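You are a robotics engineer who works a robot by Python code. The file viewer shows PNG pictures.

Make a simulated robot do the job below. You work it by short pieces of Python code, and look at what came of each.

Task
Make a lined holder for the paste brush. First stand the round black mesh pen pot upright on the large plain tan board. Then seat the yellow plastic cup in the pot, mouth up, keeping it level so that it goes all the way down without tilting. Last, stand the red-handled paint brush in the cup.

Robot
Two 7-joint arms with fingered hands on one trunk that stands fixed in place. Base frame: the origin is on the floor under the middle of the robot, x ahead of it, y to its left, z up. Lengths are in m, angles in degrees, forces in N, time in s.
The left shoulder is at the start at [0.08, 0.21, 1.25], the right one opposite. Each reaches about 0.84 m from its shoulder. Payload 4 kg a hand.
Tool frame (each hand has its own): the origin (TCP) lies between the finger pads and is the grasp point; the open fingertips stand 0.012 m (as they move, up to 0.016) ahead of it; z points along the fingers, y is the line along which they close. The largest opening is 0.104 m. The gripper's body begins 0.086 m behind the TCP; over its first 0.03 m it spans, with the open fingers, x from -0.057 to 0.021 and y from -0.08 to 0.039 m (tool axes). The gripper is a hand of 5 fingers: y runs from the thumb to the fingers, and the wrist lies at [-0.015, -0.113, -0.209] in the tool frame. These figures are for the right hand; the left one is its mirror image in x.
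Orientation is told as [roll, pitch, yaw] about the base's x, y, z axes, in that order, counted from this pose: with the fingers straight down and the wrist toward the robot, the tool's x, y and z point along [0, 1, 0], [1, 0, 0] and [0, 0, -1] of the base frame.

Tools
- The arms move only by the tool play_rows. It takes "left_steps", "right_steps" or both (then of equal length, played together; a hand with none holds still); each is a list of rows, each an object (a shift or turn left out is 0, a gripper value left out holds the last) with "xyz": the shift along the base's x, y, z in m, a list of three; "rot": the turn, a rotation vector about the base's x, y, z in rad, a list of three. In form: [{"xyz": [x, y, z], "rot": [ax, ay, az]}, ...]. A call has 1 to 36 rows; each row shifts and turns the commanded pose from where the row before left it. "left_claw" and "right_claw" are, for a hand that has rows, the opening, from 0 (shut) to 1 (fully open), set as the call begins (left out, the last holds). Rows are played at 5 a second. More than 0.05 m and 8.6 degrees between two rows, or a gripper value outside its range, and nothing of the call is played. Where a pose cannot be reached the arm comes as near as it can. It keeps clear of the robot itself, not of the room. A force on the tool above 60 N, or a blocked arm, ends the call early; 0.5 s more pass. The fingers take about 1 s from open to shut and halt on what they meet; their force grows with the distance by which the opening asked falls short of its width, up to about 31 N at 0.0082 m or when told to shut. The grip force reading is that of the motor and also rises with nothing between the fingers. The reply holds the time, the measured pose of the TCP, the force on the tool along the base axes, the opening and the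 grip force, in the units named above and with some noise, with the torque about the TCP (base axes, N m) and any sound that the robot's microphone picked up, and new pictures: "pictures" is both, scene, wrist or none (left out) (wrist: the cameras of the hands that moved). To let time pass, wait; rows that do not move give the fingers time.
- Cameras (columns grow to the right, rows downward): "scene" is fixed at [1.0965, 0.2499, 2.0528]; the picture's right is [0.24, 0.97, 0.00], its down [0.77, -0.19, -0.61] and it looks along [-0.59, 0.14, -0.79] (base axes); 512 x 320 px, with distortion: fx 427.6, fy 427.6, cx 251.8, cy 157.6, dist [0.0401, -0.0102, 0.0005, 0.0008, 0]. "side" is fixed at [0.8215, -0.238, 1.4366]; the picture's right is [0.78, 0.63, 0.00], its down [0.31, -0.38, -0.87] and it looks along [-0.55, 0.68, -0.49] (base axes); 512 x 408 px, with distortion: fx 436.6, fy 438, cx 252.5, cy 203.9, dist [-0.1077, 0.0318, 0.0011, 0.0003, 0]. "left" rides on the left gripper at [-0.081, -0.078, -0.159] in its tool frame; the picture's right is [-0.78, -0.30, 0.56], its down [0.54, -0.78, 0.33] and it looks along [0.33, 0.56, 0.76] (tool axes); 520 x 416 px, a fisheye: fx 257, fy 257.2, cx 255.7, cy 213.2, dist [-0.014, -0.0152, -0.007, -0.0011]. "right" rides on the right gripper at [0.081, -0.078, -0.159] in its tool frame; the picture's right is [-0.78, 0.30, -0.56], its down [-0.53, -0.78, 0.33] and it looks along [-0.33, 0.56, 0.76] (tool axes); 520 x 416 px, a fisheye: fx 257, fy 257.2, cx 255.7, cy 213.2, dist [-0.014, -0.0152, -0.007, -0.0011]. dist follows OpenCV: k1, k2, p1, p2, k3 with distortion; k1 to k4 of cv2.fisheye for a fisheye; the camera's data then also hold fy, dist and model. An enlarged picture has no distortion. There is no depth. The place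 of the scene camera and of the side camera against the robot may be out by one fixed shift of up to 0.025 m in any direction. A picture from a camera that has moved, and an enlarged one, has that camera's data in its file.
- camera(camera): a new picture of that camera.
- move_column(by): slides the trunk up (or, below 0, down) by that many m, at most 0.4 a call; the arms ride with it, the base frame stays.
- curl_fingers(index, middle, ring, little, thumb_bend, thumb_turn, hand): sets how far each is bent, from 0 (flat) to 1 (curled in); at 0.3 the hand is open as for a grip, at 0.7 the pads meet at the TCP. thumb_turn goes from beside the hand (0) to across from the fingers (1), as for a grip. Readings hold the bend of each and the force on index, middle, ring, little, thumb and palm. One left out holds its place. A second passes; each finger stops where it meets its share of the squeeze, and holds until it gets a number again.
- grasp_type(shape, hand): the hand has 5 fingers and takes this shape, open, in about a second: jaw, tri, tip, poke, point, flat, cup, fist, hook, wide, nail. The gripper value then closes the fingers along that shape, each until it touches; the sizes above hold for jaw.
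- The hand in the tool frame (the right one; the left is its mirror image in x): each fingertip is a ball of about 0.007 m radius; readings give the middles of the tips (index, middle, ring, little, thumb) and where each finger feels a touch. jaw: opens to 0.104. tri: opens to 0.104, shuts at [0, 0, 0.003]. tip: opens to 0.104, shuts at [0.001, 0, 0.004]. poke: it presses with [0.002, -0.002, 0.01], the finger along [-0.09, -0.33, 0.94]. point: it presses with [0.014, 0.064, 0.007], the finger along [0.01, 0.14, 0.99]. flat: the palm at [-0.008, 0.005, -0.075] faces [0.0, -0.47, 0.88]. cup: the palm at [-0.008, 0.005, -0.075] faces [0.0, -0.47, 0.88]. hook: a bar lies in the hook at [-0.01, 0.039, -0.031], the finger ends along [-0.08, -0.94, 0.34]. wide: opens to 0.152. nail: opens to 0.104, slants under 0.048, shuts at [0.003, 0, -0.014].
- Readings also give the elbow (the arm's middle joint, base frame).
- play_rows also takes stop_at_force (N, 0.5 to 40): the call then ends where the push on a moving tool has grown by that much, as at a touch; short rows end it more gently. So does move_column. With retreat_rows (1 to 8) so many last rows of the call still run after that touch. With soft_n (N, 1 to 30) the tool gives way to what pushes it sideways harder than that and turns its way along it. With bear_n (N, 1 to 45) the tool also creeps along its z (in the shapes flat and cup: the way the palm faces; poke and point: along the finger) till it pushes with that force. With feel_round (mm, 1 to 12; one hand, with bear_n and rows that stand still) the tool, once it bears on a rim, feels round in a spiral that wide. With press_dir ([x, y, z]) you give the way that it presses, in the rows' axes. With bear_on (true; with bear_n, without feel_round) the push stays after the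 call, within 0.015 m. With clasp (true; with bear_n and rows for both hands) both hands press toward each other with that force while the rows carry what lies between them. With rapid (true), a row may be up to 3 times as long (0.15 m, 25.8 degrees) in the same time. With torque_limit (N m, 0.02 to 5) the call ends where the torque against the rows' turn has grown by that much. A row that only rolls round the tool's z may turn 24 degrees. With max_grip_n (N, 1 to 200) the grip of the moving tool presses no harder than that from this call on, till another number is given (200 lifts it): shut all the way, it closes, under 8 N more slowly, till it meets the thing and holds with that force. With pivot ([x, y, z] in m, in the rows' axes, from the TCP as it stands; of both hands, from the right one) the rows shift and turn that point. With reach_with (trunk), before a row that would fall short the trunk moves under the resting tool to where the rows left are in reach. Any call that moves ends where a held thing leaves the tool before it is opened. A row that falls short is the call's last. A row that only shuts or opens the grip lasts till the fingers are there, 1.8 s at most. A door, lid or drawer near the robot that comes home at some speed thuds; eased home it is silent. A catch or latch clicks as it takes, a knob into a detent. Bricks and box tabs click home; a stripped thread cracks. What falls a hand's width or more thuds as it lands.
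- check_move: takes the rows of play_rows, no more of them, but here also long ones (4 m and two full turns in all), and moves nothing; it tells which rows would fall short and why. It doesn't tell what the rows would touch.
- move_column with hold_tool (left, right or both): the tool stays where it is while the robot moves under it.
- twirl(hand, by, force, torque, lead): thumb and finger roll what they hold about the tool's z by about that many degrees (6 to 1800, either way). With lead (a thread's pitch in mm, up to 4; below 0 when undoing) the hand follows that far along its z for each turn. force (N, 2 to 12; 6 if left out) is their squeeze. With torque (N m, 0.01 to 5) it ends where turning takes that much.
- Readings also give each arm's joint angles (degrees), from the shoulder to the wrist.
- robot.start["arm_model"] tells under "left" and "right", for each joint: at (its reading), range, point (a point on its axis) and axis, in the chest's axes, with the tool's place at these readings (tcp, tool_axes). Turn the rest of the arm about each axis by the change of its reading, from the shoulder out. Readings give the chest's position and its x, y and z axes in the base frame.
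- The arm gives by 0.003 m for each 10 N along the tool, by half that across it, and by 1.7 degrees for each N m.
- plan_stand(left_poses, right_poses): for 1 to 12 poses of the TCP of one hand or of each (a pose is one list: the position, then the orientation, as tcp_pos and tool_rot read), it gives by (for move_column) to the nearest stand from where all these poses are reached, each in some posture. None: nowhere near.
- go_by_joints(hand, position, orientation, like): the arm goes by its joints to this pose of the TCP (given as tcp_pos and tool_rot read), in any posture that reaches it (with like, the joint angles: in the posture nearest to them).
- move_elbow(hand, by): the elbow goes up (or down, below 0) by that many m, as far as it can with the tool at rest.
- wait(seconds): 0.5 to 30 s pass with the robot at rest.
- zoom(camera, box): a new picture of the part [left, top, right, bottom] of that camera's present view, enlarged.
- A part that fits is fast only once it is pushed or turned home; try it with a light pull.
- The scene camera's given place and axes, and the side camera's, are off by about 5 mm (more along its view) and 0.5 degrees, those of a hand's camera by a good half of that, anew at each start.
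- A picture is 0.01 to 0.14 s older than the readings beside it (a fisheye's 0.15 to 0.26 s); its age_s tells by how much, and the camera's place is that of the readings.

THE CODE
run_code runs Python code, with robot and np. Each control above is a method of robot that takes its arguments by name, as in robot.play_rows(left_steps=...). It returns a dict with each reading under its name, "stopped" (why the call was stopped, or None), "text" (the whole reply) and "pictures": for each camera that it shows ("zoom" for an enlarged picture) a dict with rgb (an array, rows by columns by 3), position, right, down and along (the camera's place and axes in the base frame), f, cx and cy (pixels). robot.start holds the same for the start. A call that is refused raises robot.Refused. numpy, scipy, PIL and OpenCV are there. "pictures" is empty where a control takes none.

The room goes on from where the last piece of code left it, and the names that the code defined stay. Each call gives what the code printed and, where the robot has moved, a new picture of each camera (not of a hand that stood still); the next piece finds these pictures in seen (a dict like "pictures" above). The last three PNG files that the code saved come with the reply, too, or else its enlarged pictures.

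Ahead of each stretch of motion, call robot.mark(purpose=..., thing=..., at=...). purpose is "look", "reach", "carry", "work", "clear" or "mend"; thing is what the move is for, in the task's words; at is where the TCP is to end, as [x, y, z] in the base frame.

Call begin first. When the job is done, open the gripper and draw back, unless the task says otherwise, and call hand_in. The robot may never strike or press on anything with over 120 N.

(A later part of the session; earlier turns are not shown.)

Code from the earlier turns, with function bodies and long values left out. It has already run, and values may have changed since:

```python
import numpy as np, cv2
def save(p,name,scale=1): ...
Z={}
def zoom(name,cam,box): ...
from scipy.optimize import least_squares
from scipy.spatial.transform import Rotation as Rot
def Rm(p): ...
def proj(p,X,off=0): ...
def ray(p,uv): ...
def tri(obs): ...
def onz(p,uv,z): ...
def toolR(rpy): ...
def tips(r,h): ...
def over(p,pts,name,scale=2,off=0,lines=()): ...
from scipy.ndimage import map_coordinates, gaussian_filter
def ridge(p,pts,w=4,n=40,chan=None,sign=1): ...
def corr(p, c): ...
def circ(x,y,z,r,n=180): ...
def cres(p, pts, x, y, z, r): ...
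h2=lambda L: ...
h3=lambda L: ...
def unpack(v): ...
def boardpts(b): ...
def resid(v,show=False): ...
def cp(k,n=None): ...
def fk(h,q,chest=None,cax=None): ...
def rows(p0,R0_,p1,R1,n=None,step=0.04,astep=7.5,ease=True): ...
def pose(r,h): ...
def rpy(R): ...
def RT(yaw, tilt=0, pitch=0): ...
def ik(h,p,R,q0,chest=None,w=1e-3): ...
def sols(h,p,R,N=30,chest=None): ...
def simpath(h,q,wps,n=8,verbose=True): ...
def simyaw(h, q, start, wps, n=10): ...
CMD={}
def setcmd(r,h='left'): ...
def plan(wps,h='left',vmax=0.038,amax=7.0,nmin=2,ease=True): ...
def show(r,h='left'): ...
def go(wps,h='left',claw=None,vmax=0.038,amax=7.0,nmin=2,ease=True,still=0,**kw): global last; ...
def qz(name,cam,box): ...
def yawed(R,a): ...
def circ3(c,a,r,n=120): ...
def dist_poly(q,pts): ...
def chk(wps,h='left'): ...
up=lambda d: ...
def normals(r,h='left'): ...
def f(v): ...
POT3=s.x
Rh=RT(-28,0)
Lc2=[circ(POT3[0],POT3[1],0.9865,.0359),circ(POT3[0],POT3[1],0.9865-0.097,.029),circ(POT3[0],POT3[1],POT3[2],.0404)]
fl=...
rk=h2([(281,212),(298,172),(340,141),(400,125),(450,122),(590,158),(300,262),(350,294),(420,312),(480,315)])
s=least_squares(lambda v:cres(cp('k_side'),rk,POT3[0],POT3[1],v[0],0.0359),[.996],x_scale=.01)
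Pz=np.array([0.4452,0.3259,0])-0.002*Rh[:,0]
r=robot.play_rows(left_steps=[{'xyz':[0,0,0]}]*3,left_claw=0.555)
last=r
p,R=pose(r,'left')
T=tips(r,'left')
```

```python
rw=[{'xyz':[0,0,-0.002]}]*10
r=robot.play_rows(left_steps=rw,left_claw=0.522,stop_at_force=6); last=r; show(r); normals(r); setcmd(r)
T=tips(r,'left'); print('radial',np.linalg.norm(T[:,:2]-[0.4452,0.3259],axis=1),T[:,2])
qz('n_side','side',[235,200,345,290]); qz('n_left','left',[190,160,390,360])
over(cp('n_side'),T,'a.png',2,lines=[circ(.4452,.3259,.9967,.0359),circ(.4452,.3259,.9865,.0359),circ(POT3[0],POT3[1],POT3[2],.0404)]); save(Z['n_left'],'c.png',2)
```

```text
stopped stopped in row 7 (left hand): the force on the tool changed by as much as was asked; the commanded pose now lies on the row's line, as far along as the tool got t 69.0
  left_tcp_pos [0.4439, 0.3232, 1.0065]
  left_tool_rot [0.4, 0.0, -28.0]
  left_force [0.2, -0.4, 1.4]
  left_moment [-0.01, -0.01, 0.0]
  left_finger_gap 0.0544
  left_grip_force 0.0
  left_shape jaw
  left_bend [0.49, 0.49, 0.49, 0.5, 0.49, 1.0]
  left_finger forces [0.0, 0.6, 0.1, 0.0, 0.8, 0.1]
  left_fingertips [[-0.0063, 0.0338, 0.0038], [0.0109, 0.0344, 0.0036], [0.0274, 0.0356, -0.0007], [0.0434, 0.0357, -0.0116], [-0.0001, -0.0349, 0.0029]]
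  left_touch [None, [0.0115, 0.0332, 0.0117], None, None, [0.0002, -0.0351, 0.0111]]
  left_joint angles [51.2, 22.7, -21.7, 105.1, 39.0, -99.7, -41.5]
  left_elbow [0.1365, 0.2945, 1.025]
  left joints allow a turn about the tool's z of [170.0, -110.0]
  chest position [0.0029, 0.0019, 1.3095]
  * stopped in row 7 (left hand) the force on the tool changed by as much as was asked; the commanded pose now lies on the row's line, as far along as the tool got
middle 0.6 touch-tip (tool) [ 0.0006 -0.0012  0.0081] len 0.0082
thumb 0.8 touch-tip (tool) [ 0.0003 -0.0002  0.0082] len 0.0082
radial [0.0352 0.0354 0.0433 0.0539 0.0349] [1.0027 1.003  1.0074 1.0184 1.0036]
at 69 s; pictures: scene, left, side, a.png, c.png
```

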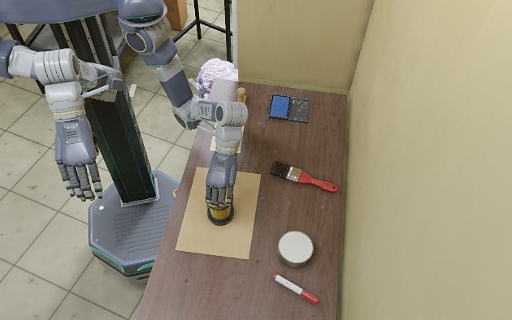

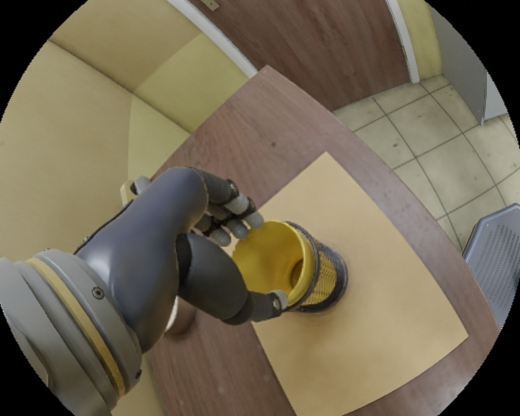

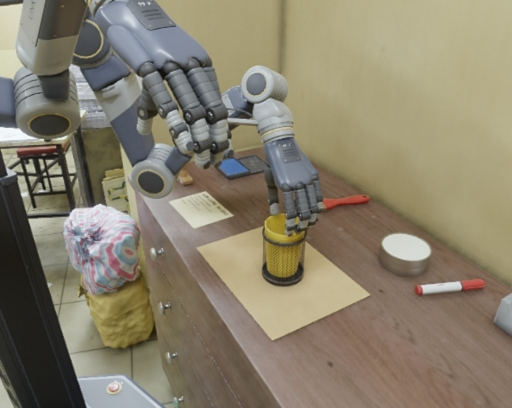

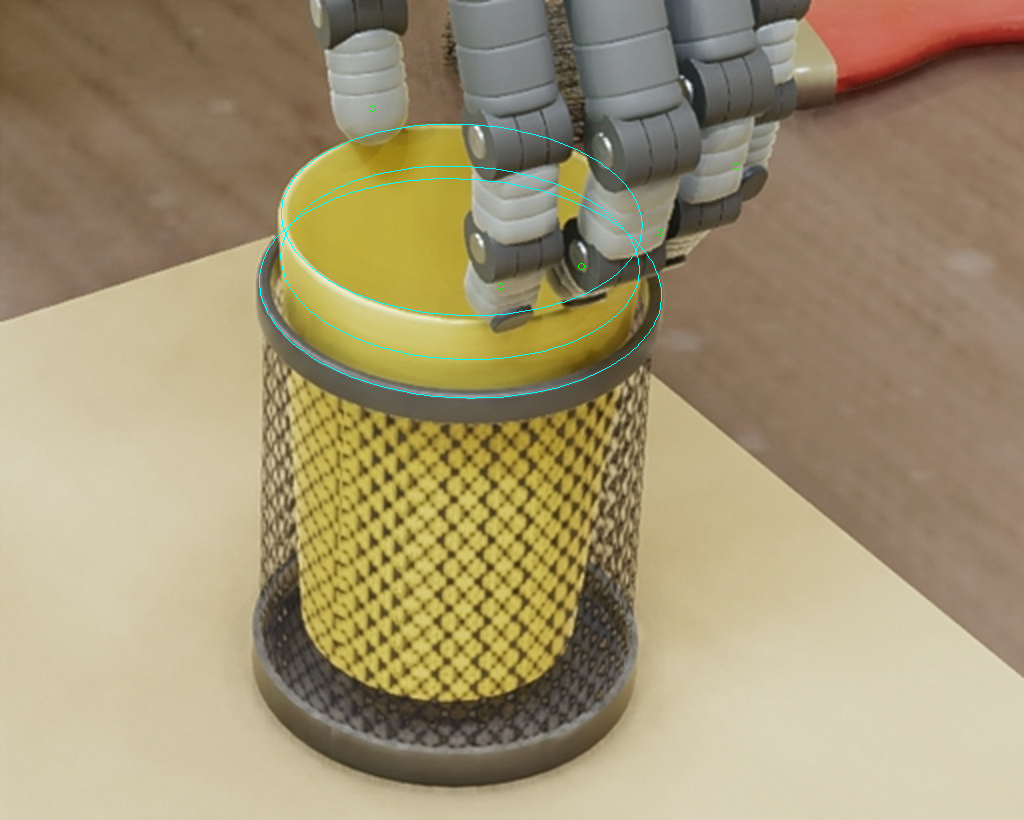

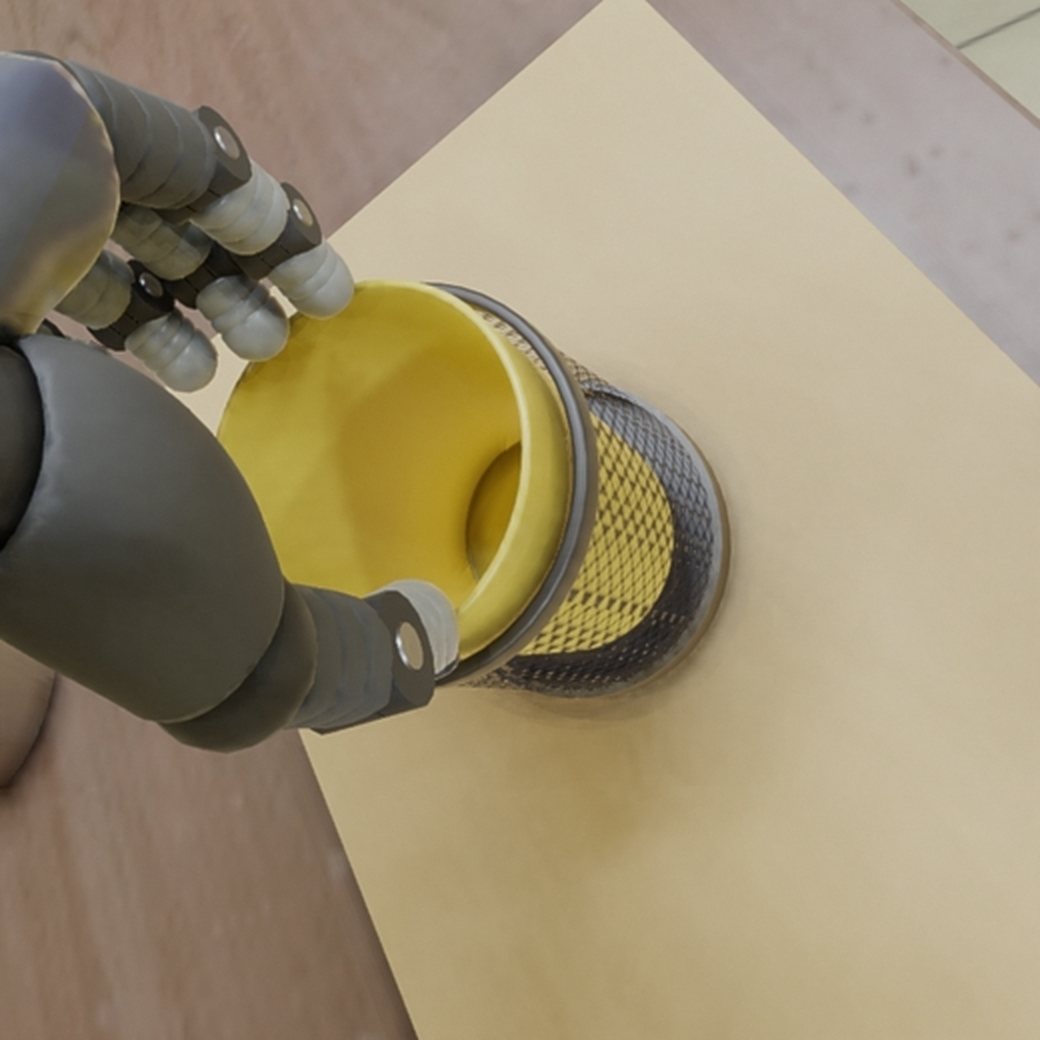

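```python
p,R=pose(last,'left')
piv=[0.4452-p[0],0.3259-p[1],0]
rw=[{'xyz':[0,0,0]}]*2+[{'rot':[0,0,np.radians(1.5)]}]*10+[{'xyz':[0,0,0]}]*2
r=robot.play_rows(left_steps=rw,bear_n=7,pivot=piv); last=r; show(r); normals(r); setcmd(r)
T=tips(r,'left'); print('radial',np.linalg.norm(T[:,:2]-[0.4452,0.3259],axis=1),T[:,2])
qz('o_side','side',[235,200,345,290]); qz('o_left','left',[190,160,390,360])
LL=[circ(.4452,.3259,.9967,.0359),circ(.4452,.3259,.9865,.0359),circ(POT3[0],POT3[1],POT3[2],.0404)]
over(cp('o_side'),T,'a.png',2,lines=LL); save(Z['o_left'],'c.png',2)
```

```text
stopped None t 71.9
  left_tcp_pos [0.4465, 0.3237, 1.0059]
  left_tool_rot [0.7, 0.0, -13.3]
  left_force [-0.1, -0.2, 6.9]
  left_mean force [-0.1, 0.38, 6.89]
  left_moment [0.05, -0.01, -0.11]
  left_finger_gap 0.0552
  left_grip_force 0.0
  left_shape jaw
  left_bend [0.49, 0.49, 0.49, 0.5, 0.48, 1.0]
  left_finger forces [0.1, 3.7, 0.1, 0.0, 3.3, 0.0]
  left_fingertips [[-0.0055, 0.0343, 0.0041], [0.0109, 0.0344, 0.0036], [0.0274, 0.0356, -0.0007], [0.0434, 0.0357, -0.0116], [-0.0001, -0.0349, 0.0029]]
  left_touch [None, [0.007, 0.0334, 0.0114], None, None, [-0.0006, -0.0359, 0.0095]]
  left_joint angles [49.1, 18.6, -21.8, 110.2, 29.1, -95.2, -28.7]
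  left_elbow [0.1263, 0.2715, 1.018]
  left joints allow a turn about the tool's z of [180.0, -90.0]
  chest position [0.0007, 0.001, 1.3088]
middle 3.7 touch-tip (tool) [-0.0039 -0.001   0.0078] len 0.0088
thumb 3.3 touch-tip (tool) [-0.0005 -0.001   0.0066] len 0.0067
radial [0.0368 0.0373 0.0453 0.0558 0.0332] [1.0017 1.0024 1.0069 1.018  1.003 ]
at 72 s; pictures: scene, left, side, a.png, c.png
```

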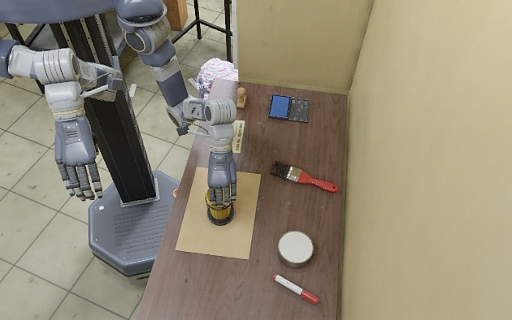

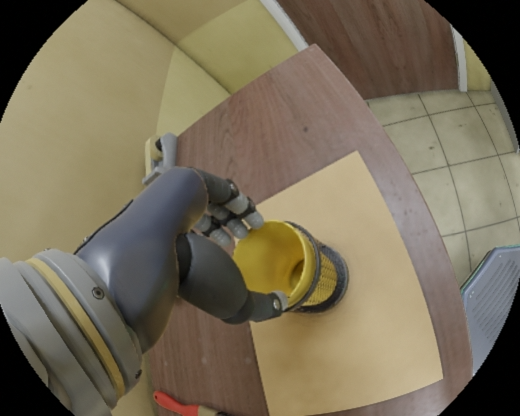

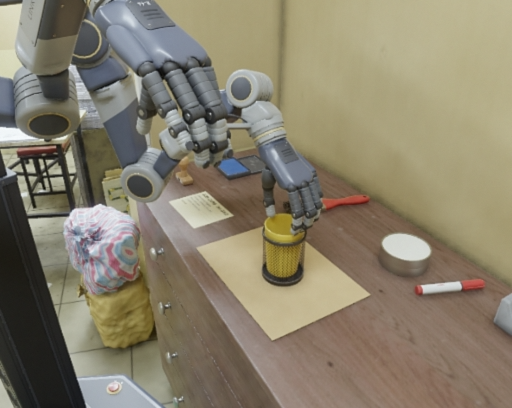

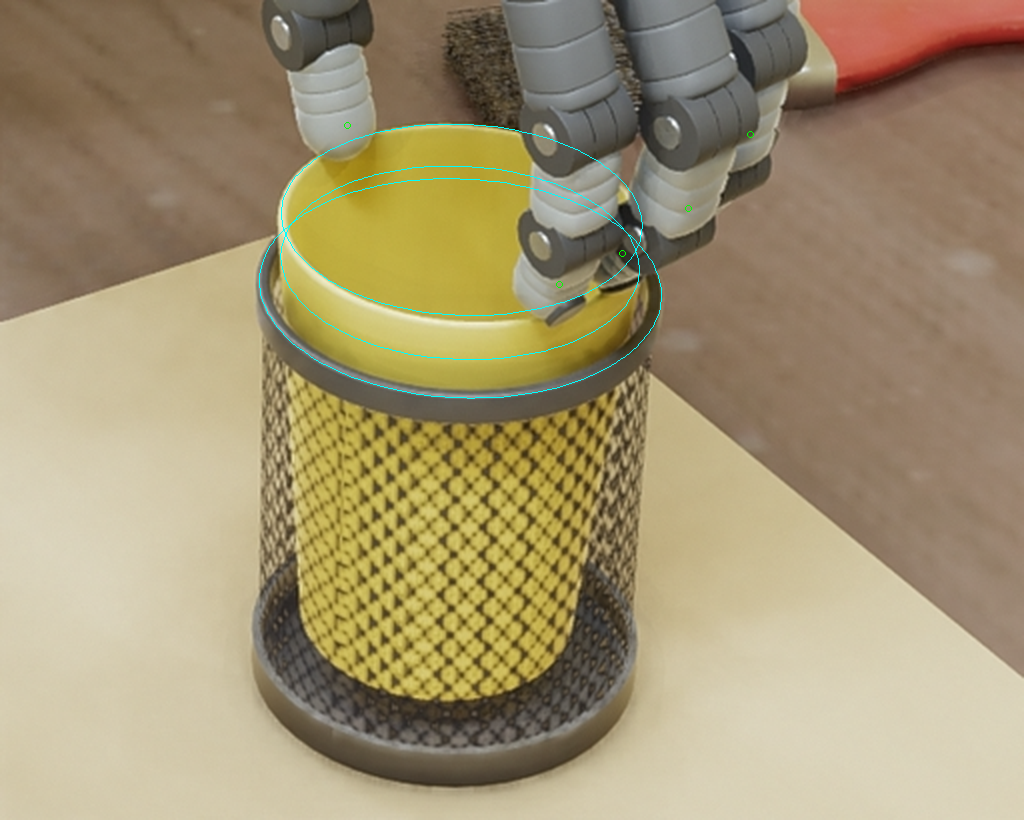

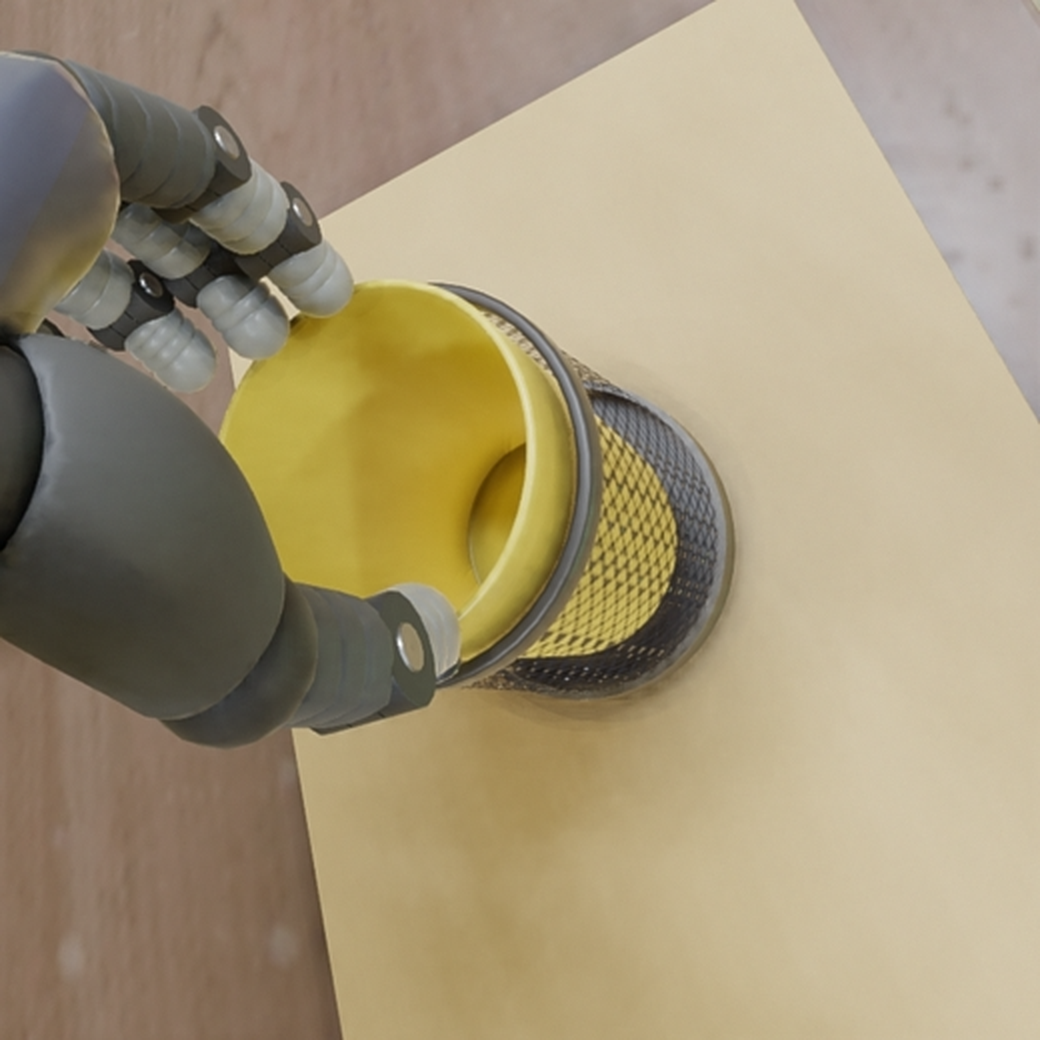

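```python
def enh(p,box,s1=1.5,s2=14,g=14):
    a=p['rgb'][box[1]:box[3],box[0]:box[2]].astype(float).sum(2)/3
    d=gaussian_filter(a,s1)-gaussian_filter(a,s2)
    return np.clip(128+g*d,0,255).astype(np.uint8)
A=np.hstack([enh(Z[k],(100,130,310,350)) for k in ('n_left','o_left')]); save(A,'a.png',3)
B=np.hstack([enh(Z[k],(125,50,335,215)) for k in ('n_side','o_side')]); save(B,'b.png',3)
qz('o2_side','side',[255,205,315,255]); save(Z['o2_side'],'c.png',2)
```

```text
at 72 s; pictures: a.png, b.png, c.png
```

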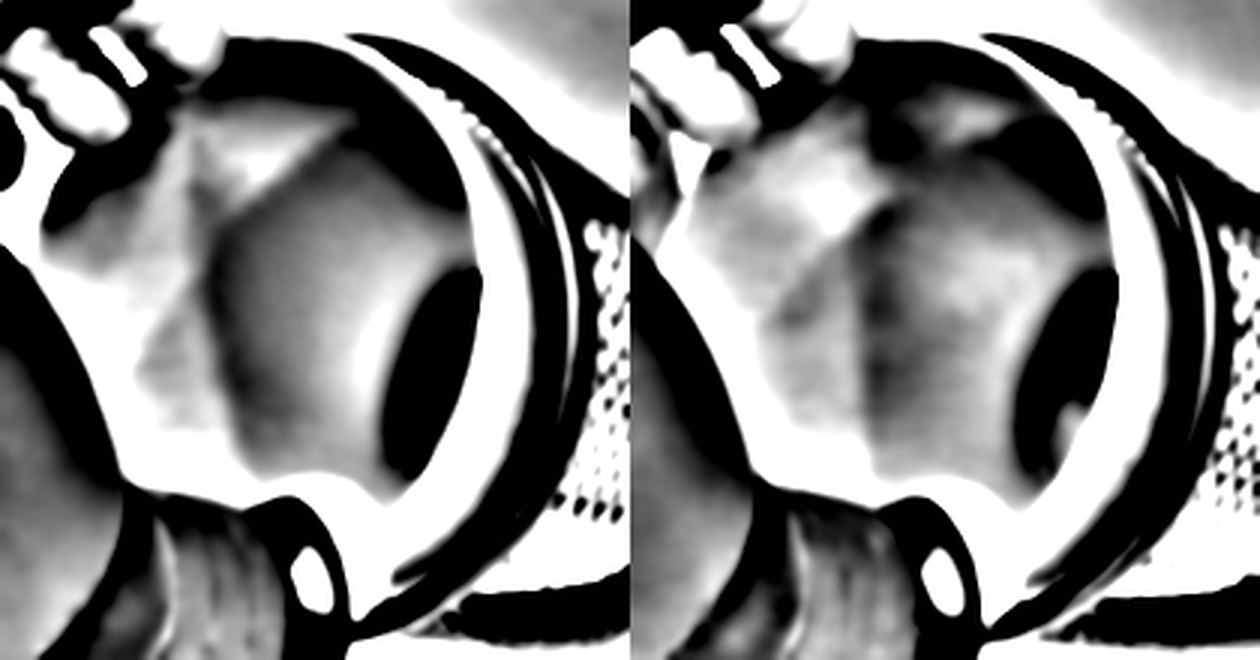

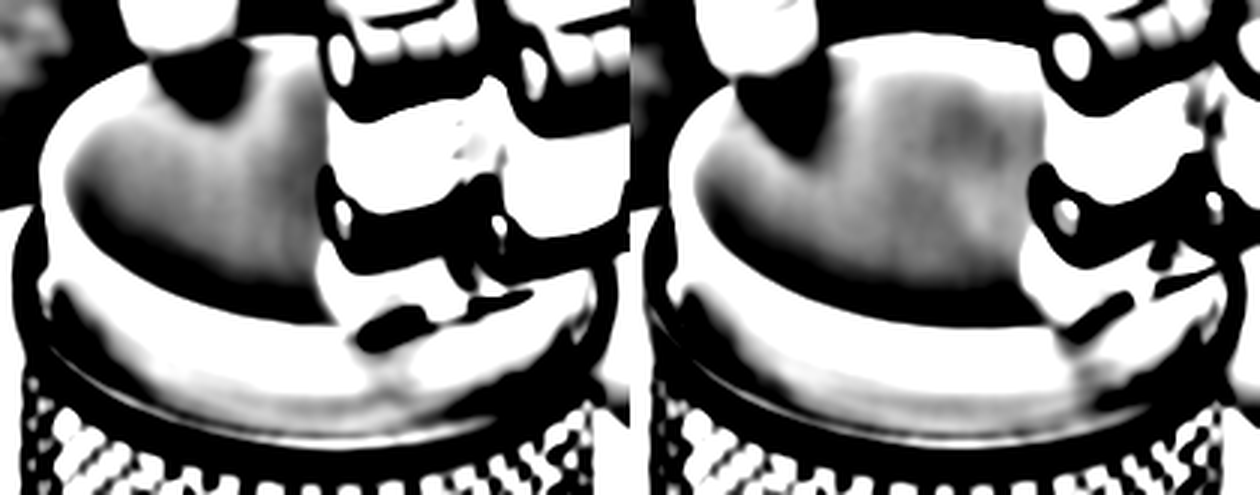

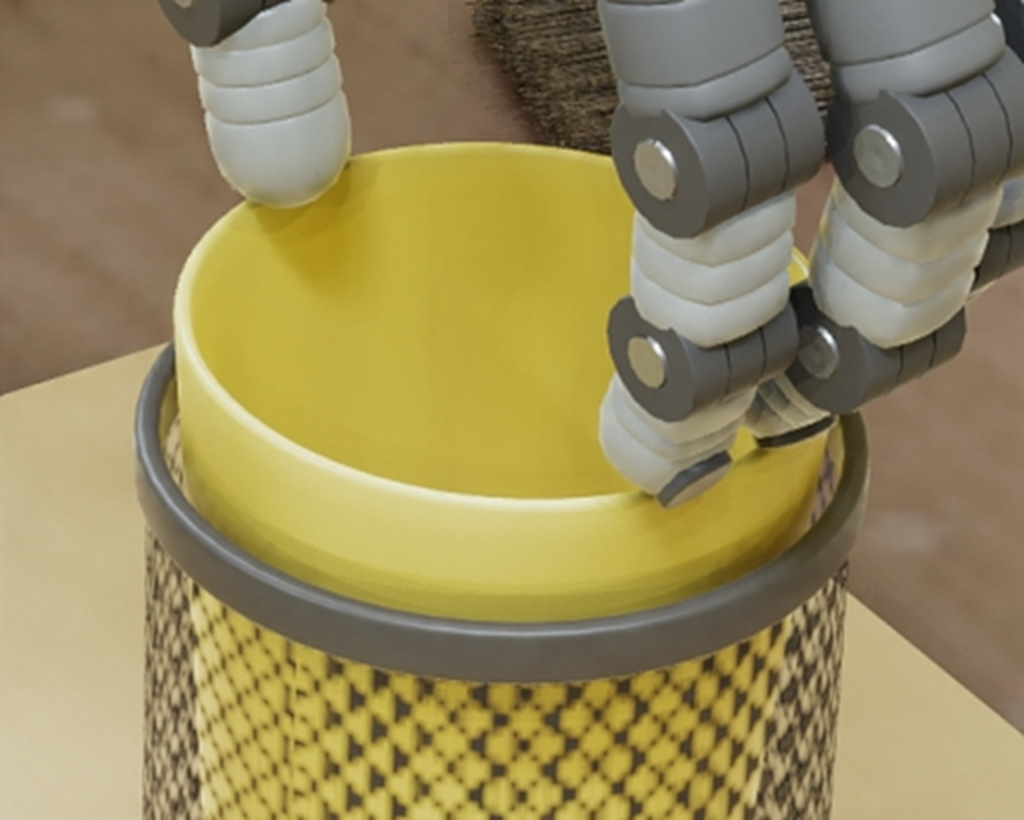

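```python
for i in range(2):
    p,R=pose(last,'left')
    piv=[0.4455-p[0],0.326-p[1],0]
    rw=[{'rot':[0,0,np.radians(-2)]}]*8
    r=robot.play_rows(left_steps=rw,bear_n=8,pivot=piv); last=r; show(r); normals(r); setcmd(r)
    qz('p%d_side'%i,'side',[235,200,345,290]); over(cp('p%d_side'%i,'side'),tips(r,'left'),'ab'[i]+'.png',2,lines=LL)
    if r['left_tcp_pos'][2]<1.001 or r['stopped']: break
qz('pp_left','left',[190,160,390,360]); save(Z['pp_left'],'c.png',2)
```

```text
stopped None t 74.0
  left_tcp_pos [0.4446, 0.3227, 1.006]
  left_tool_rot [0.6, -0.1, -28.8]
  left_force [0.1, 0.4, 7.4]
  left_moment [0.03, -0.03, 0.11]
  left_finger_gap 0.0541
  left_grip_force 0.1
  left_shape jaw
  left_bend [0.49, 0.5, 0.49, 0.5, 0.49, 1.0]
  left_finger forces [0.0, 3.8, 0.1, 0.0, 3.7, 0.0]
  left_fingertips [[-0.0055, 0.0343, 0.0041], [0.0103, 0.0327, 0.0046], [0.0274, 0.0356, -0.0007], [0.0434, 0.0357, -0.0116], [0.0002, -0.0339, 0.0024]]
  left_touch [None, [0.0108, 0.0318, 0.012], None, None, [0.0003, -0.0351, 0.0101]]
  left_joint angles [50.7, 22.8, -21.2, 104.6, 39.3, -99.8, -42.5]
  left_elbow [0.1352, 0.2898, 1.0271]
  left joints allow a turn about the tool's z of [170.0, -110.0]
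  chest position [0.0006, 0.0008, 1.3088]
middle 3.8 touch-tip (tool) [ 0.0005 -0.0009  0.0074] len 0.0075
thumb 3.7 touch-tip (tool) [ 0.0001 -0.0012  0.0077] len 0.0078
stopped None t 76.1
  left_tcp_pos [0.4427, 0.3234, 1.0048]
  left_tool_rot [0.3, 0.2, -45.0]
  left_force [-0.5, 1.4, 5.8]
  left_moment [0.04, 0.0, 0.04]
  left_finger_gap 0.0551
  left_grip_force 0.1
  left_shape jaw
  left_bend [0.48, 0.5, 0.49, 0.5, 0.5, 1.0]
  left_finger forces [0.8, 3.3, 0.0, 0.0, 2.8, 0.0]
  left_fingertips [[-0.0055, 0.0343, 0.0041], [0.0106, 0.0345, 0.0035], [0.0274, 0.0356, -0.0007], [0.0434, 0.0357, -0.0116], [0.0002, -0.0359, 0.0023]]
  left_touch [[-0.0058, 0.0347, 0.0112], [0.0151, 0.0328, 0.0113], None, None, [-0.0004, -0.0352, 0.0081]]
  left_joint angles [51.2, 27.9, -21.4, 97.5, 47.5, -105.3, -55.5]
  left_elbow [0.1521, 0.311, 1.0356]
  left joints allow a turn about the tool's z of [150.0, -120.0]
  chest position [0.0008, 0.0012, 1.3088]
index 0.8 touch-tip (tool) [-0.0003  0.0004  0.0071] len 0.0071
middle 3.3 touch-tip (tool) [ 0.0045 -0.0017  0.0078] len 0.0092
thumb 2.8 touch-tip (tool) [-0.0006  0.0007  0.0058] len 0.0059
at 76 s; pictures: scene, left, side, a.png, b.png, c.png
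```

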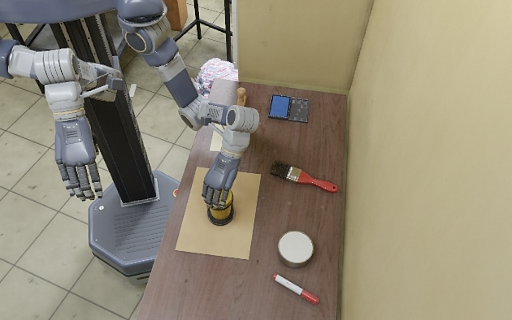

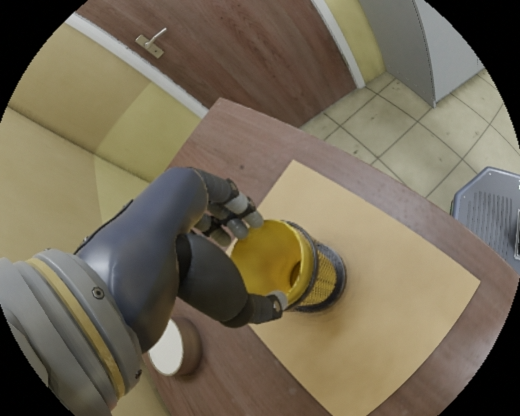

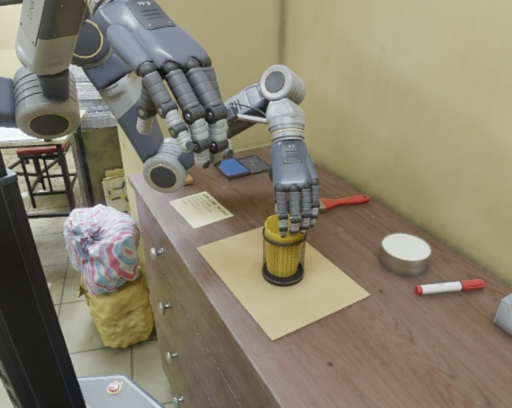

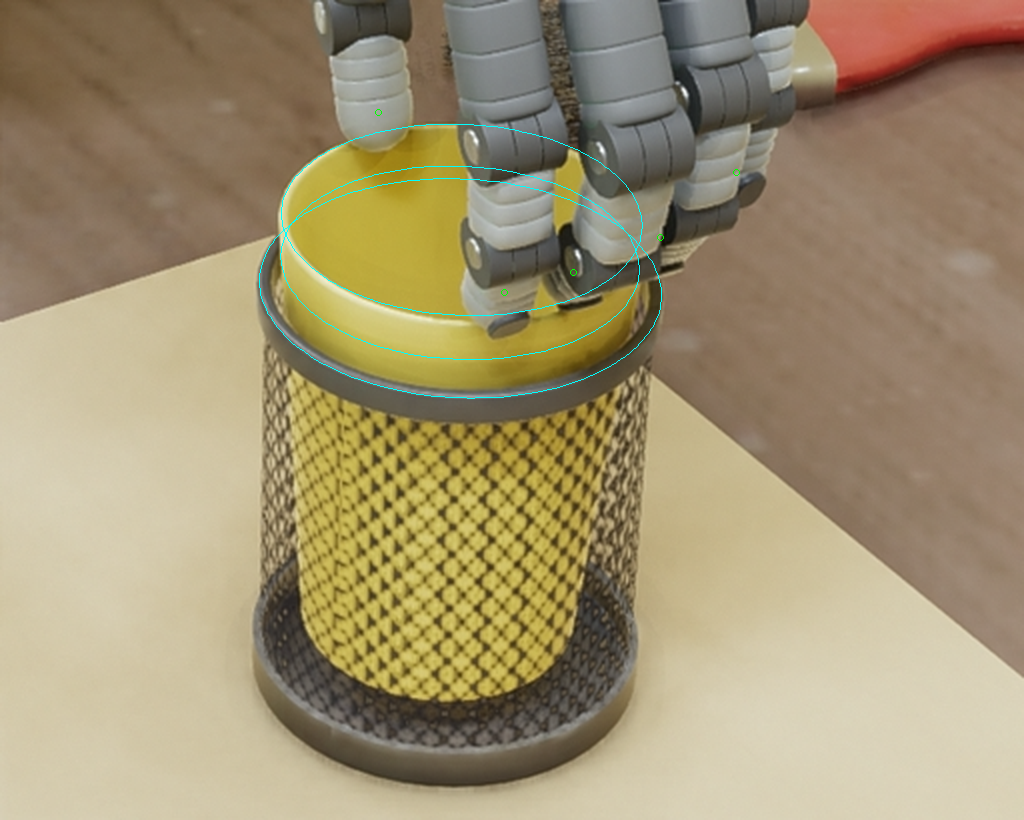

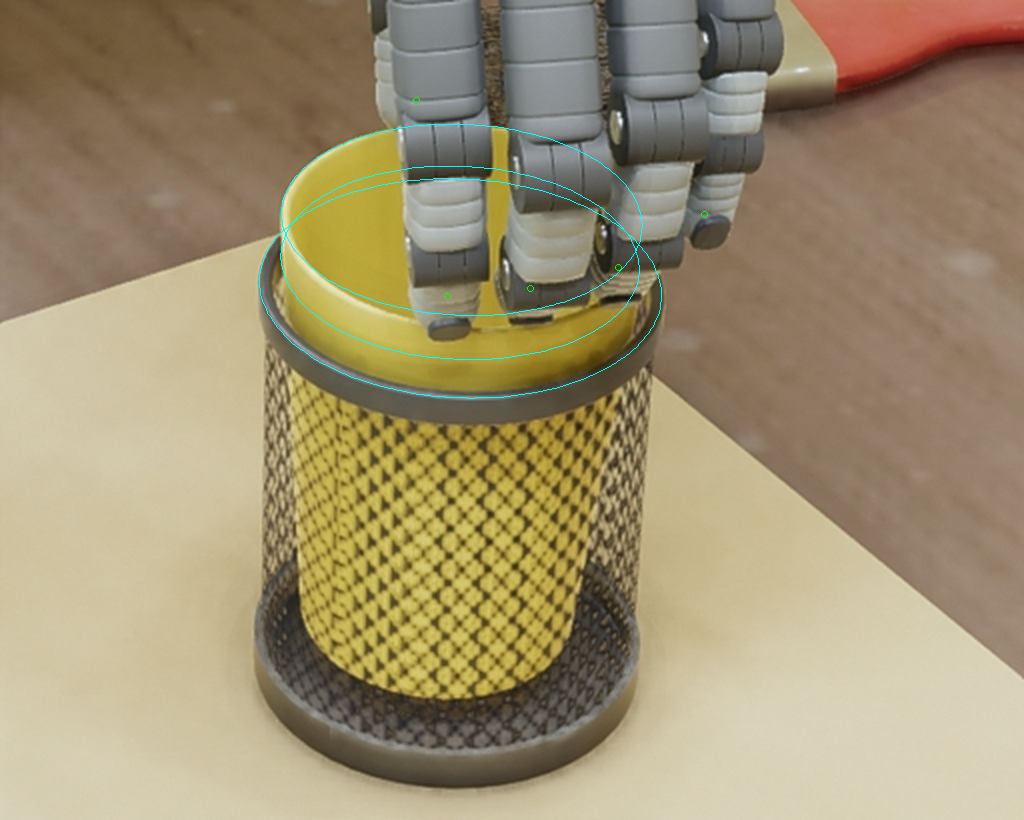

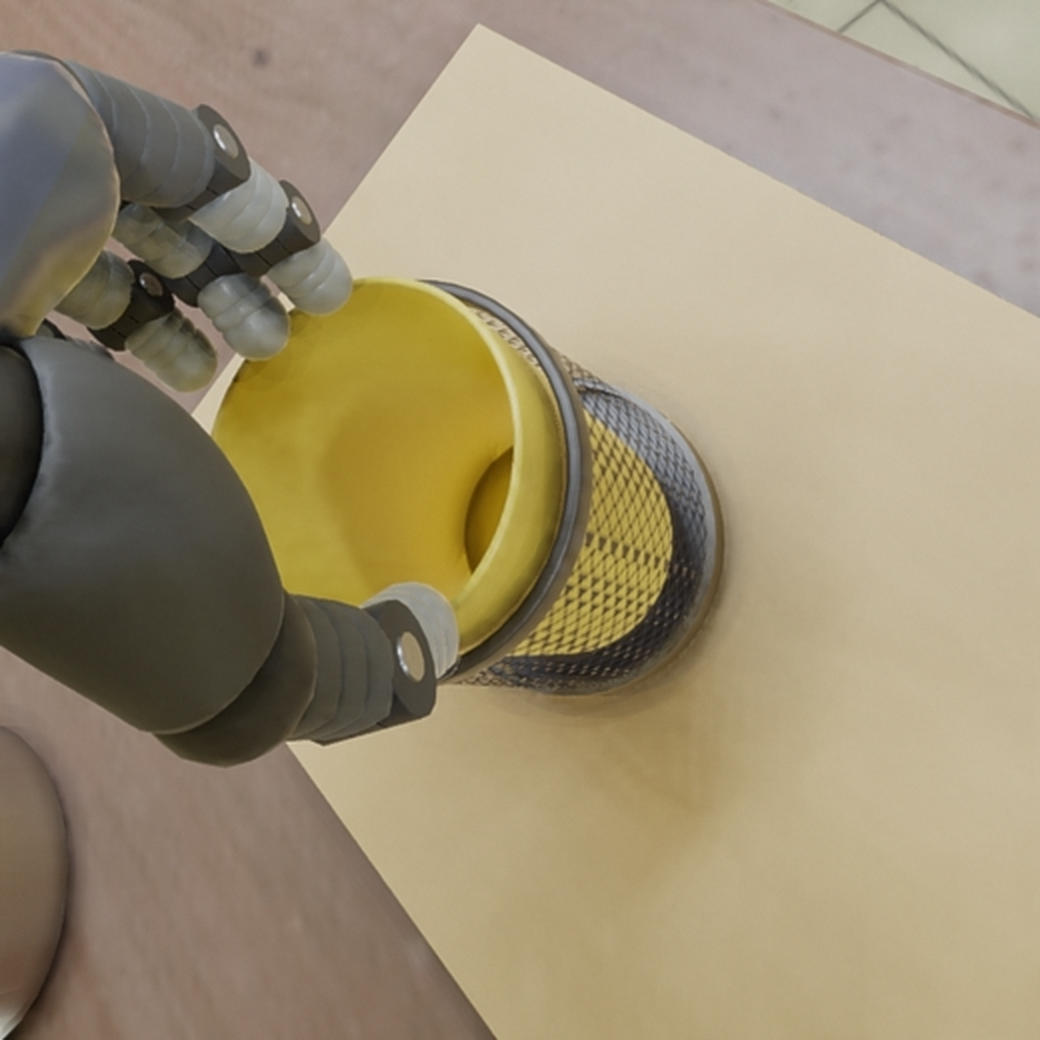

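```python
p,R=pose(last,'left')
piv=[0.4455-p[0],0.326-p[1],0]
rw=[{'rot':[0,0,np.radians(-1.5)]}]*8+[{'xyz':[0,0,0]}]*3
r=robot.play_rows(left_steps=rw,bear_n=9,pivot=piv); last=r; show(r); normals(r); setcmd(r)
qz('p2_side','side',[235,200,345,290]); over(cp('p2_side'),tips(r,'left'),'a.png',2,lines=LL)
qz('p2_scene','scene',[185,180,265,230]); over(cp('p2_scene'),tips(r,'left'),'b.png',2,lines=LL)
qz('pq_left','left',[190,160,390,360]); save(Z['pq_left'],'c.png',2)
```

```text
stopped None t 78.7
  left_tcp_pos [0.4445, 0.3241, 1.0061]
  left_tool_rot [0.7, 0.0, -57.1]
  left_force [2.0, -0.8, 8.1]
  left_mean force [0.47, -0.39, 8.69]
  left_moment [-0.04, -0.04, 0.13]
  left_finger_gap 0.0552
  left_grip_force 0.1
  left_shape jaw
  left_bend [0.49, 0.48, 0.49, 0.5, 0.5, 1.0]
  left_finger forces [0.0, 5.8, 0.1, 0.1, 3.3, 0.0]
  left_fingertips [[-0.0064, 0.0345, 0.0037], [0.011, 0.0363, 0.0045], [0.0274, 0.0356, -0.0007], [0.0434, 0.0357, -0.0116], [0.0012, -0.0343, 0.0023]]
  left_touch [None, [0.008, 0.0352, 0.012], None, None, [0.0015, -0.0359, 0.0089]]
  left_joint angles [50.9, 31.9, -22.2, 91.8, 52.5, -109.2, -65.0]
  left_elbow [0.1652, 0.3265, 1.0448]
  left joints allow a turn about the tool's z of [140.0, -140.0]
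  chest position [0.0011, 0.0008, 1.3088]
middle 5.8 touch-tip (tool) [-0.003  -0.0011  0.0075] len 0.0082
thumb 3.3 touch-tip (tool) [ 0.0003 -0.0016  0.0066] len 0.0068
at 79 s; pictures: scene, left, side, a.png, b.png, c.png
```

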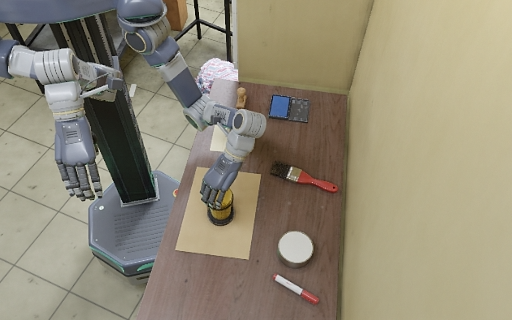

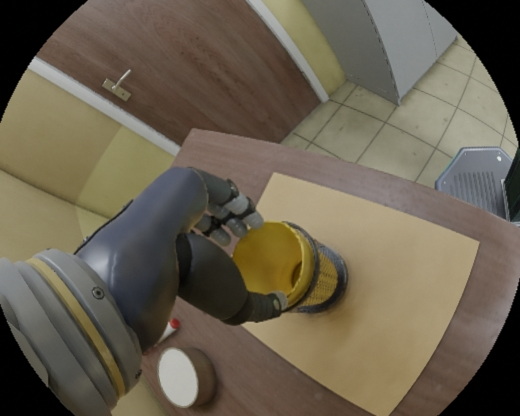

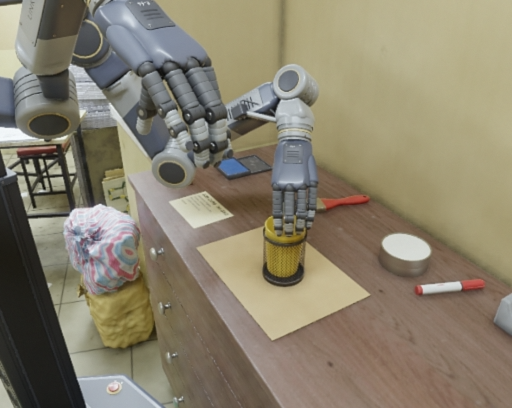

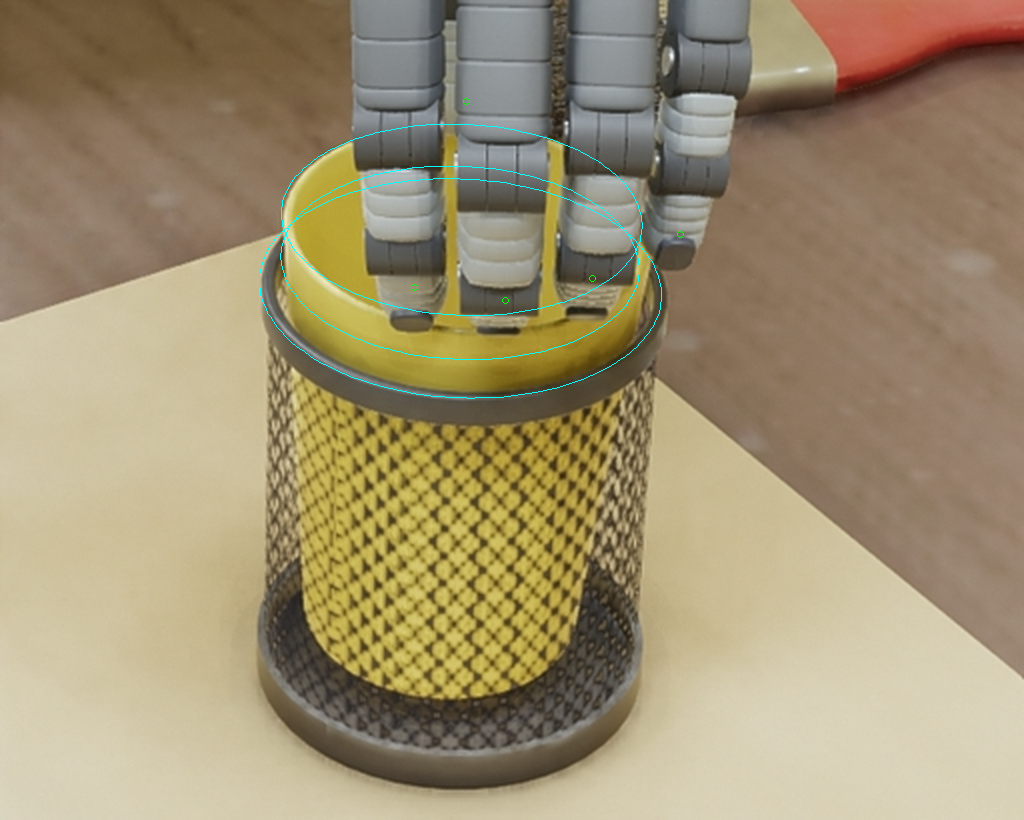

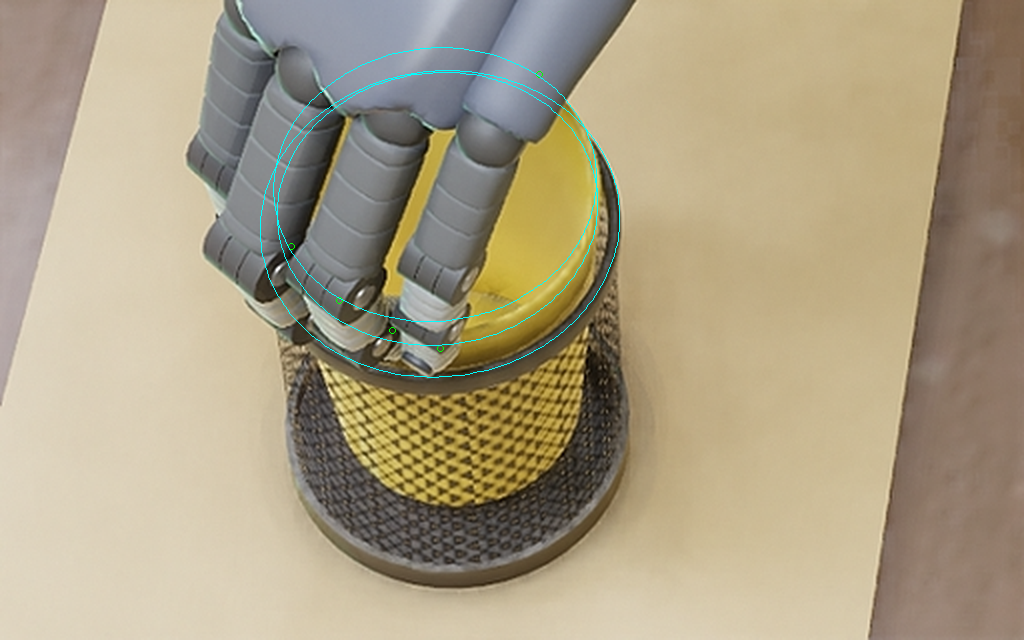

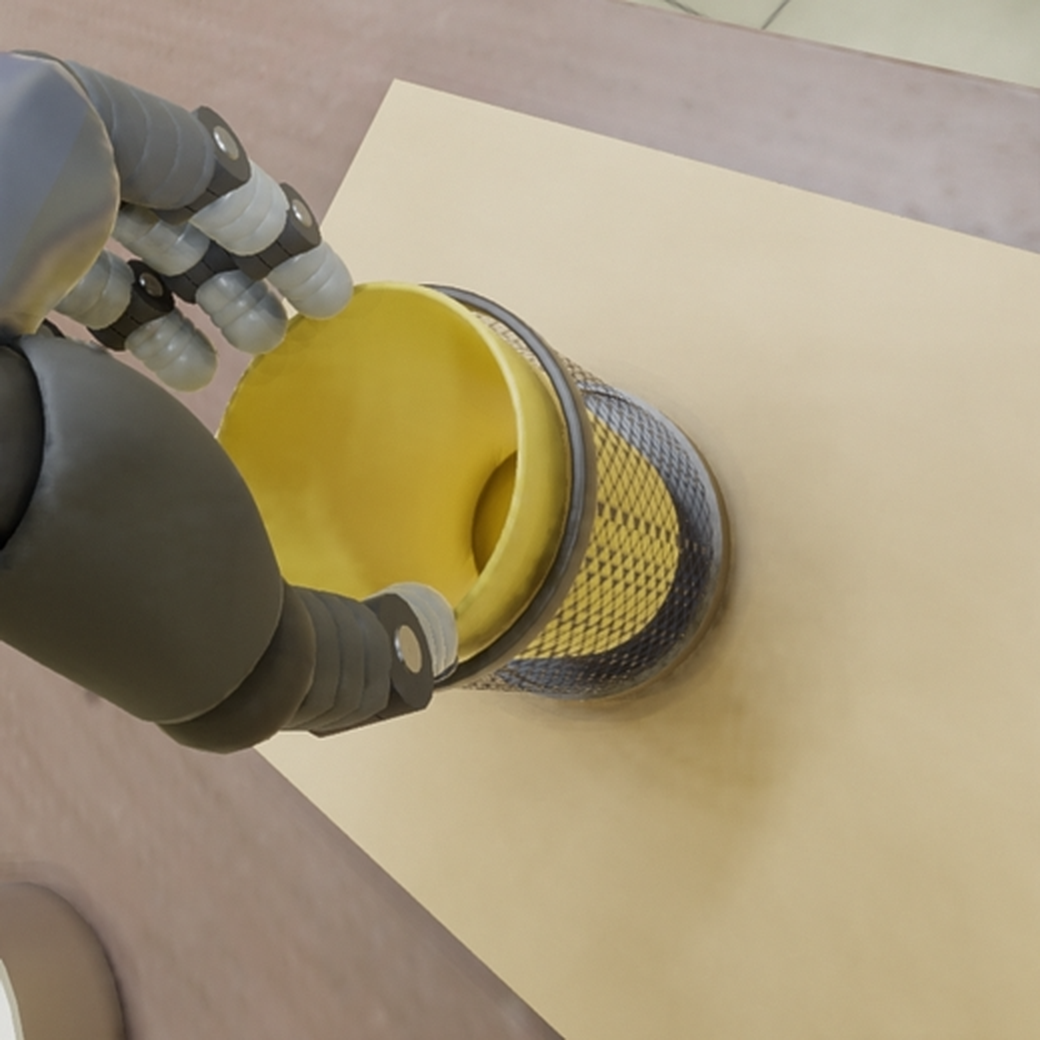

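```python
setcmd(last,'left'); setcmd(last,'right')
PC=np.array([0.4462,0.3264,0])
Rr=RT(-15,72); fr=np.array([Rr[0,2],Rr[1,2],0]); fr/=np.linalg.norm(fr)
Gr=PC+up(0.939)+0.001*fr+0.001*Rr[:,1]
preR=Gr-0.085*fr+up(0.014)
pl,Rl=pose(last,'left'); Rl2=RT(-25,0); Pl=PC-0.002*Rl2[:,0]+up(1.022)
rr=plan([(np.array([0.45,0.15,1.09]),RT(-8,42)),(preR-0.02*fr+up(0.02),RT(-14,69)),(preR,Rr)],'right',vmax=0.03,amax=6.5)
rl=plan([(pl+up(0.01),Rl),(Pl,Rl2)],'left',vmax=0.005,amax=5)
rl=rl+[{'xyz':[0,0,0]}]*(len(rr)-len(rl)); print(len(rr),len(rl))
print(robot.check_move(left_steps=rl,right_steps=rr)['text'])
print(robot.check_move(right_steps=rr+rows(preR,Rr,Gr,Rr))['text'])
ch=np.array(last['chest position'])
q=np.array(last['right_joint angles']); p_,R_=CMD['right']
for o in rr+rows(preR,Rr,Gr,Rr):
    p_=p_+o['xyz']; R_=Rot.from_rotvec(o['rot']).as_matrix()@R_
    q,e=ik('right',p_,R_,q,ch); P=fk('right',q,ch)[2]
    print(p_.round(3),q.round(0),'elb',P[3].round(3),'wr',P[5].round(3),'cam',(p_+R_@[0.081,-0.078,-0.159]).round(3),round(e,3))
print('left cam',pl+Rl@[-.081,-.078,-.159],Pl+Rl2@[-.081,-.078,-.159])
```

```text
15 15
every row is in reach
left fingertips at the last pose, as now bent (base frame): [[0.472, 0.305, 1.013], [0.481, 0.319, 1.013], [0.487, 0.335, 1.017], [0.494, 0.348, 1.029], [0.412, 0.34, 1.016]]
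right fingertips at the last pose, as now bent (base frame): [[0.481, 0.234, 0.958], [0.481, 0.229, 0.942], [0.479, 0.22, 0.927], [0.471, 0.199, 0.919], [0.368, 0.261, 0.953]]
every row is in reach
right fingertips at the last pose, as now bent (base frame): [[0.503, 0.316, 0.944], [0.503, 0.311, 0.928], [0.501, 0.303, 0.913], [0.493, 0.281, 0.905], [0.389, 0.343, 0.939]]
[0.489 0.059 1.244] [-69.  78.  41.  85. -65. -99.   0.] elb [0.172 0.063 1.233] wr [0.375 0.038 1.453] cam [0.411 0.135 1.406] 0.0
[0.485 0.068 1.228] [-71.  76.  44.  89. -62. -97.   3.] elb [0.161 0.063 1.22 ] wr [0.37  0.033 1.434] cam [0.407 0.133 1.394] 0.0
[0.479 0.081 1.205] [-74.  72.  47.  93. -58. -93.   7.] elb [0.143 0.062 1.202] wr [0.361 0.027 1.405] cam [0.401 0.13  1.377] 0.0
[0.473 0.095 1.182] [-77.  68.  52.  97. -52. -89.  11.] elb [0.124 0.057 1.183] wr [0.353 0.022 1.374] cam [0.395 0.127 1.357] 0.0
[0.467 0.108 1.159] [-81.  63.  56. 100. -46. -85.  14.] elb [0.104 0.05  1.164] wr [0.344 0.019 1.342] cam [0.388 0.124 1.336] 0.0
[0.461 0.122 1.136] [-85.  59.  61. 103. -40. -79.  19.] elb [0.084 0.04  1.145] wr [0.335 0.016 1.308] cam [0.381 0.12  1.313] 0.0
[0.456 0.136 1.113] [-89.  54.  67. 104. -33. -72.  23.] elb [0.063 0.026 1.126] wr [0.326 0.015 1.272] cam [0.374 0.117 1.288] 0.0
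[0.45 0.15 1.09] [-94.  49.  72. 104. -26. -65.  27.] elb [0.044 0.009 1.108] wr [0.316 0.016 1.235] cam [0.366 0.115 1.262] 0.0
[0.443 0.164 1.066] [-100.   44.   78.  103.  -20.  -56.   31.] elb [ 0.024 -0.011  1.092] wr [0.304 0.02  1.196] cam [0.355 0.115 1.233] 0.0
[0.435 0.178 1.042] [-106.   40.   83.  100.  -14.  -46.   35.] elb [ 0.007 -0.032  1.078] wr [0.291 0.026 1.157] cam [0.344 0.116 1.203] 0.0
[0.428 0.193 1.019] [-107.   24.   73.   96.  -14.  -38.   59.] elb [ 0.026 -0.104  1.033] wr [0.279 0.034 1.116] cam [0.332 0.119 1.171] 0.0
[0.423 0.208 0.996] [-107.   17.   67.   90.  -21.  -28.   78.] elb [ 0.037 -0.139  1.02 ] wr [0.269 0.044 1.076] cam [0.323 0.122 1.139] 0.0
[0.42  0.225 0.974] [-107.   17.   65.   82.  -34.  -17.   96.] elb [ 0.038 -0.143  1.019] wr [0.262 0.057 1.036] cam [0.316 0.128 1.108] 0.0
[0.423 0.238 0.96 ] [-107.   21.   69.   76.  -44.  -10.  104.] elb [ 0.031 -0.122  1.026] wr [0.262 0.071 1.014] cam [0.316 0.138 1.088] 0.0
[0.425 0.245 0.953] [-107.   24.   74.   73.  -47.   -6.  103.] elb [ 0.025 -0.104  1.033] wr [0.263 0.078 1.003] cam [0.317 0.143 1.079] 0.0
[0.433 0.272 0.948] [-102.   32.   76.   65.  -52.   -1.   99.] elb [ 0.028 -0.064  1.052] wr [0.27  0.105 0.999] cam [0.325 0.171 1.075] 0.0
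[0.44  0.3   0.944] [-97.  40.  81.  57. -55.   5.  91.] elb [ 0.035 -0.024  1.078] wr [0.278 0.132 0.994] cam [0.332 0.198 1.07 ] 0.0
[0.447 0.327 0.939] [-91.  48.  88.  48. -56.  11.  80.] elb [0.053 0.009 1.107] wr [0.285 0.16  0.989] cam [0.339 0.225 1.065] 0.0
left cam [0.3325 0.3445 1.1641] [0.3404 0.2841 1.181 ]
at 79 s; pictures: scene, side
```

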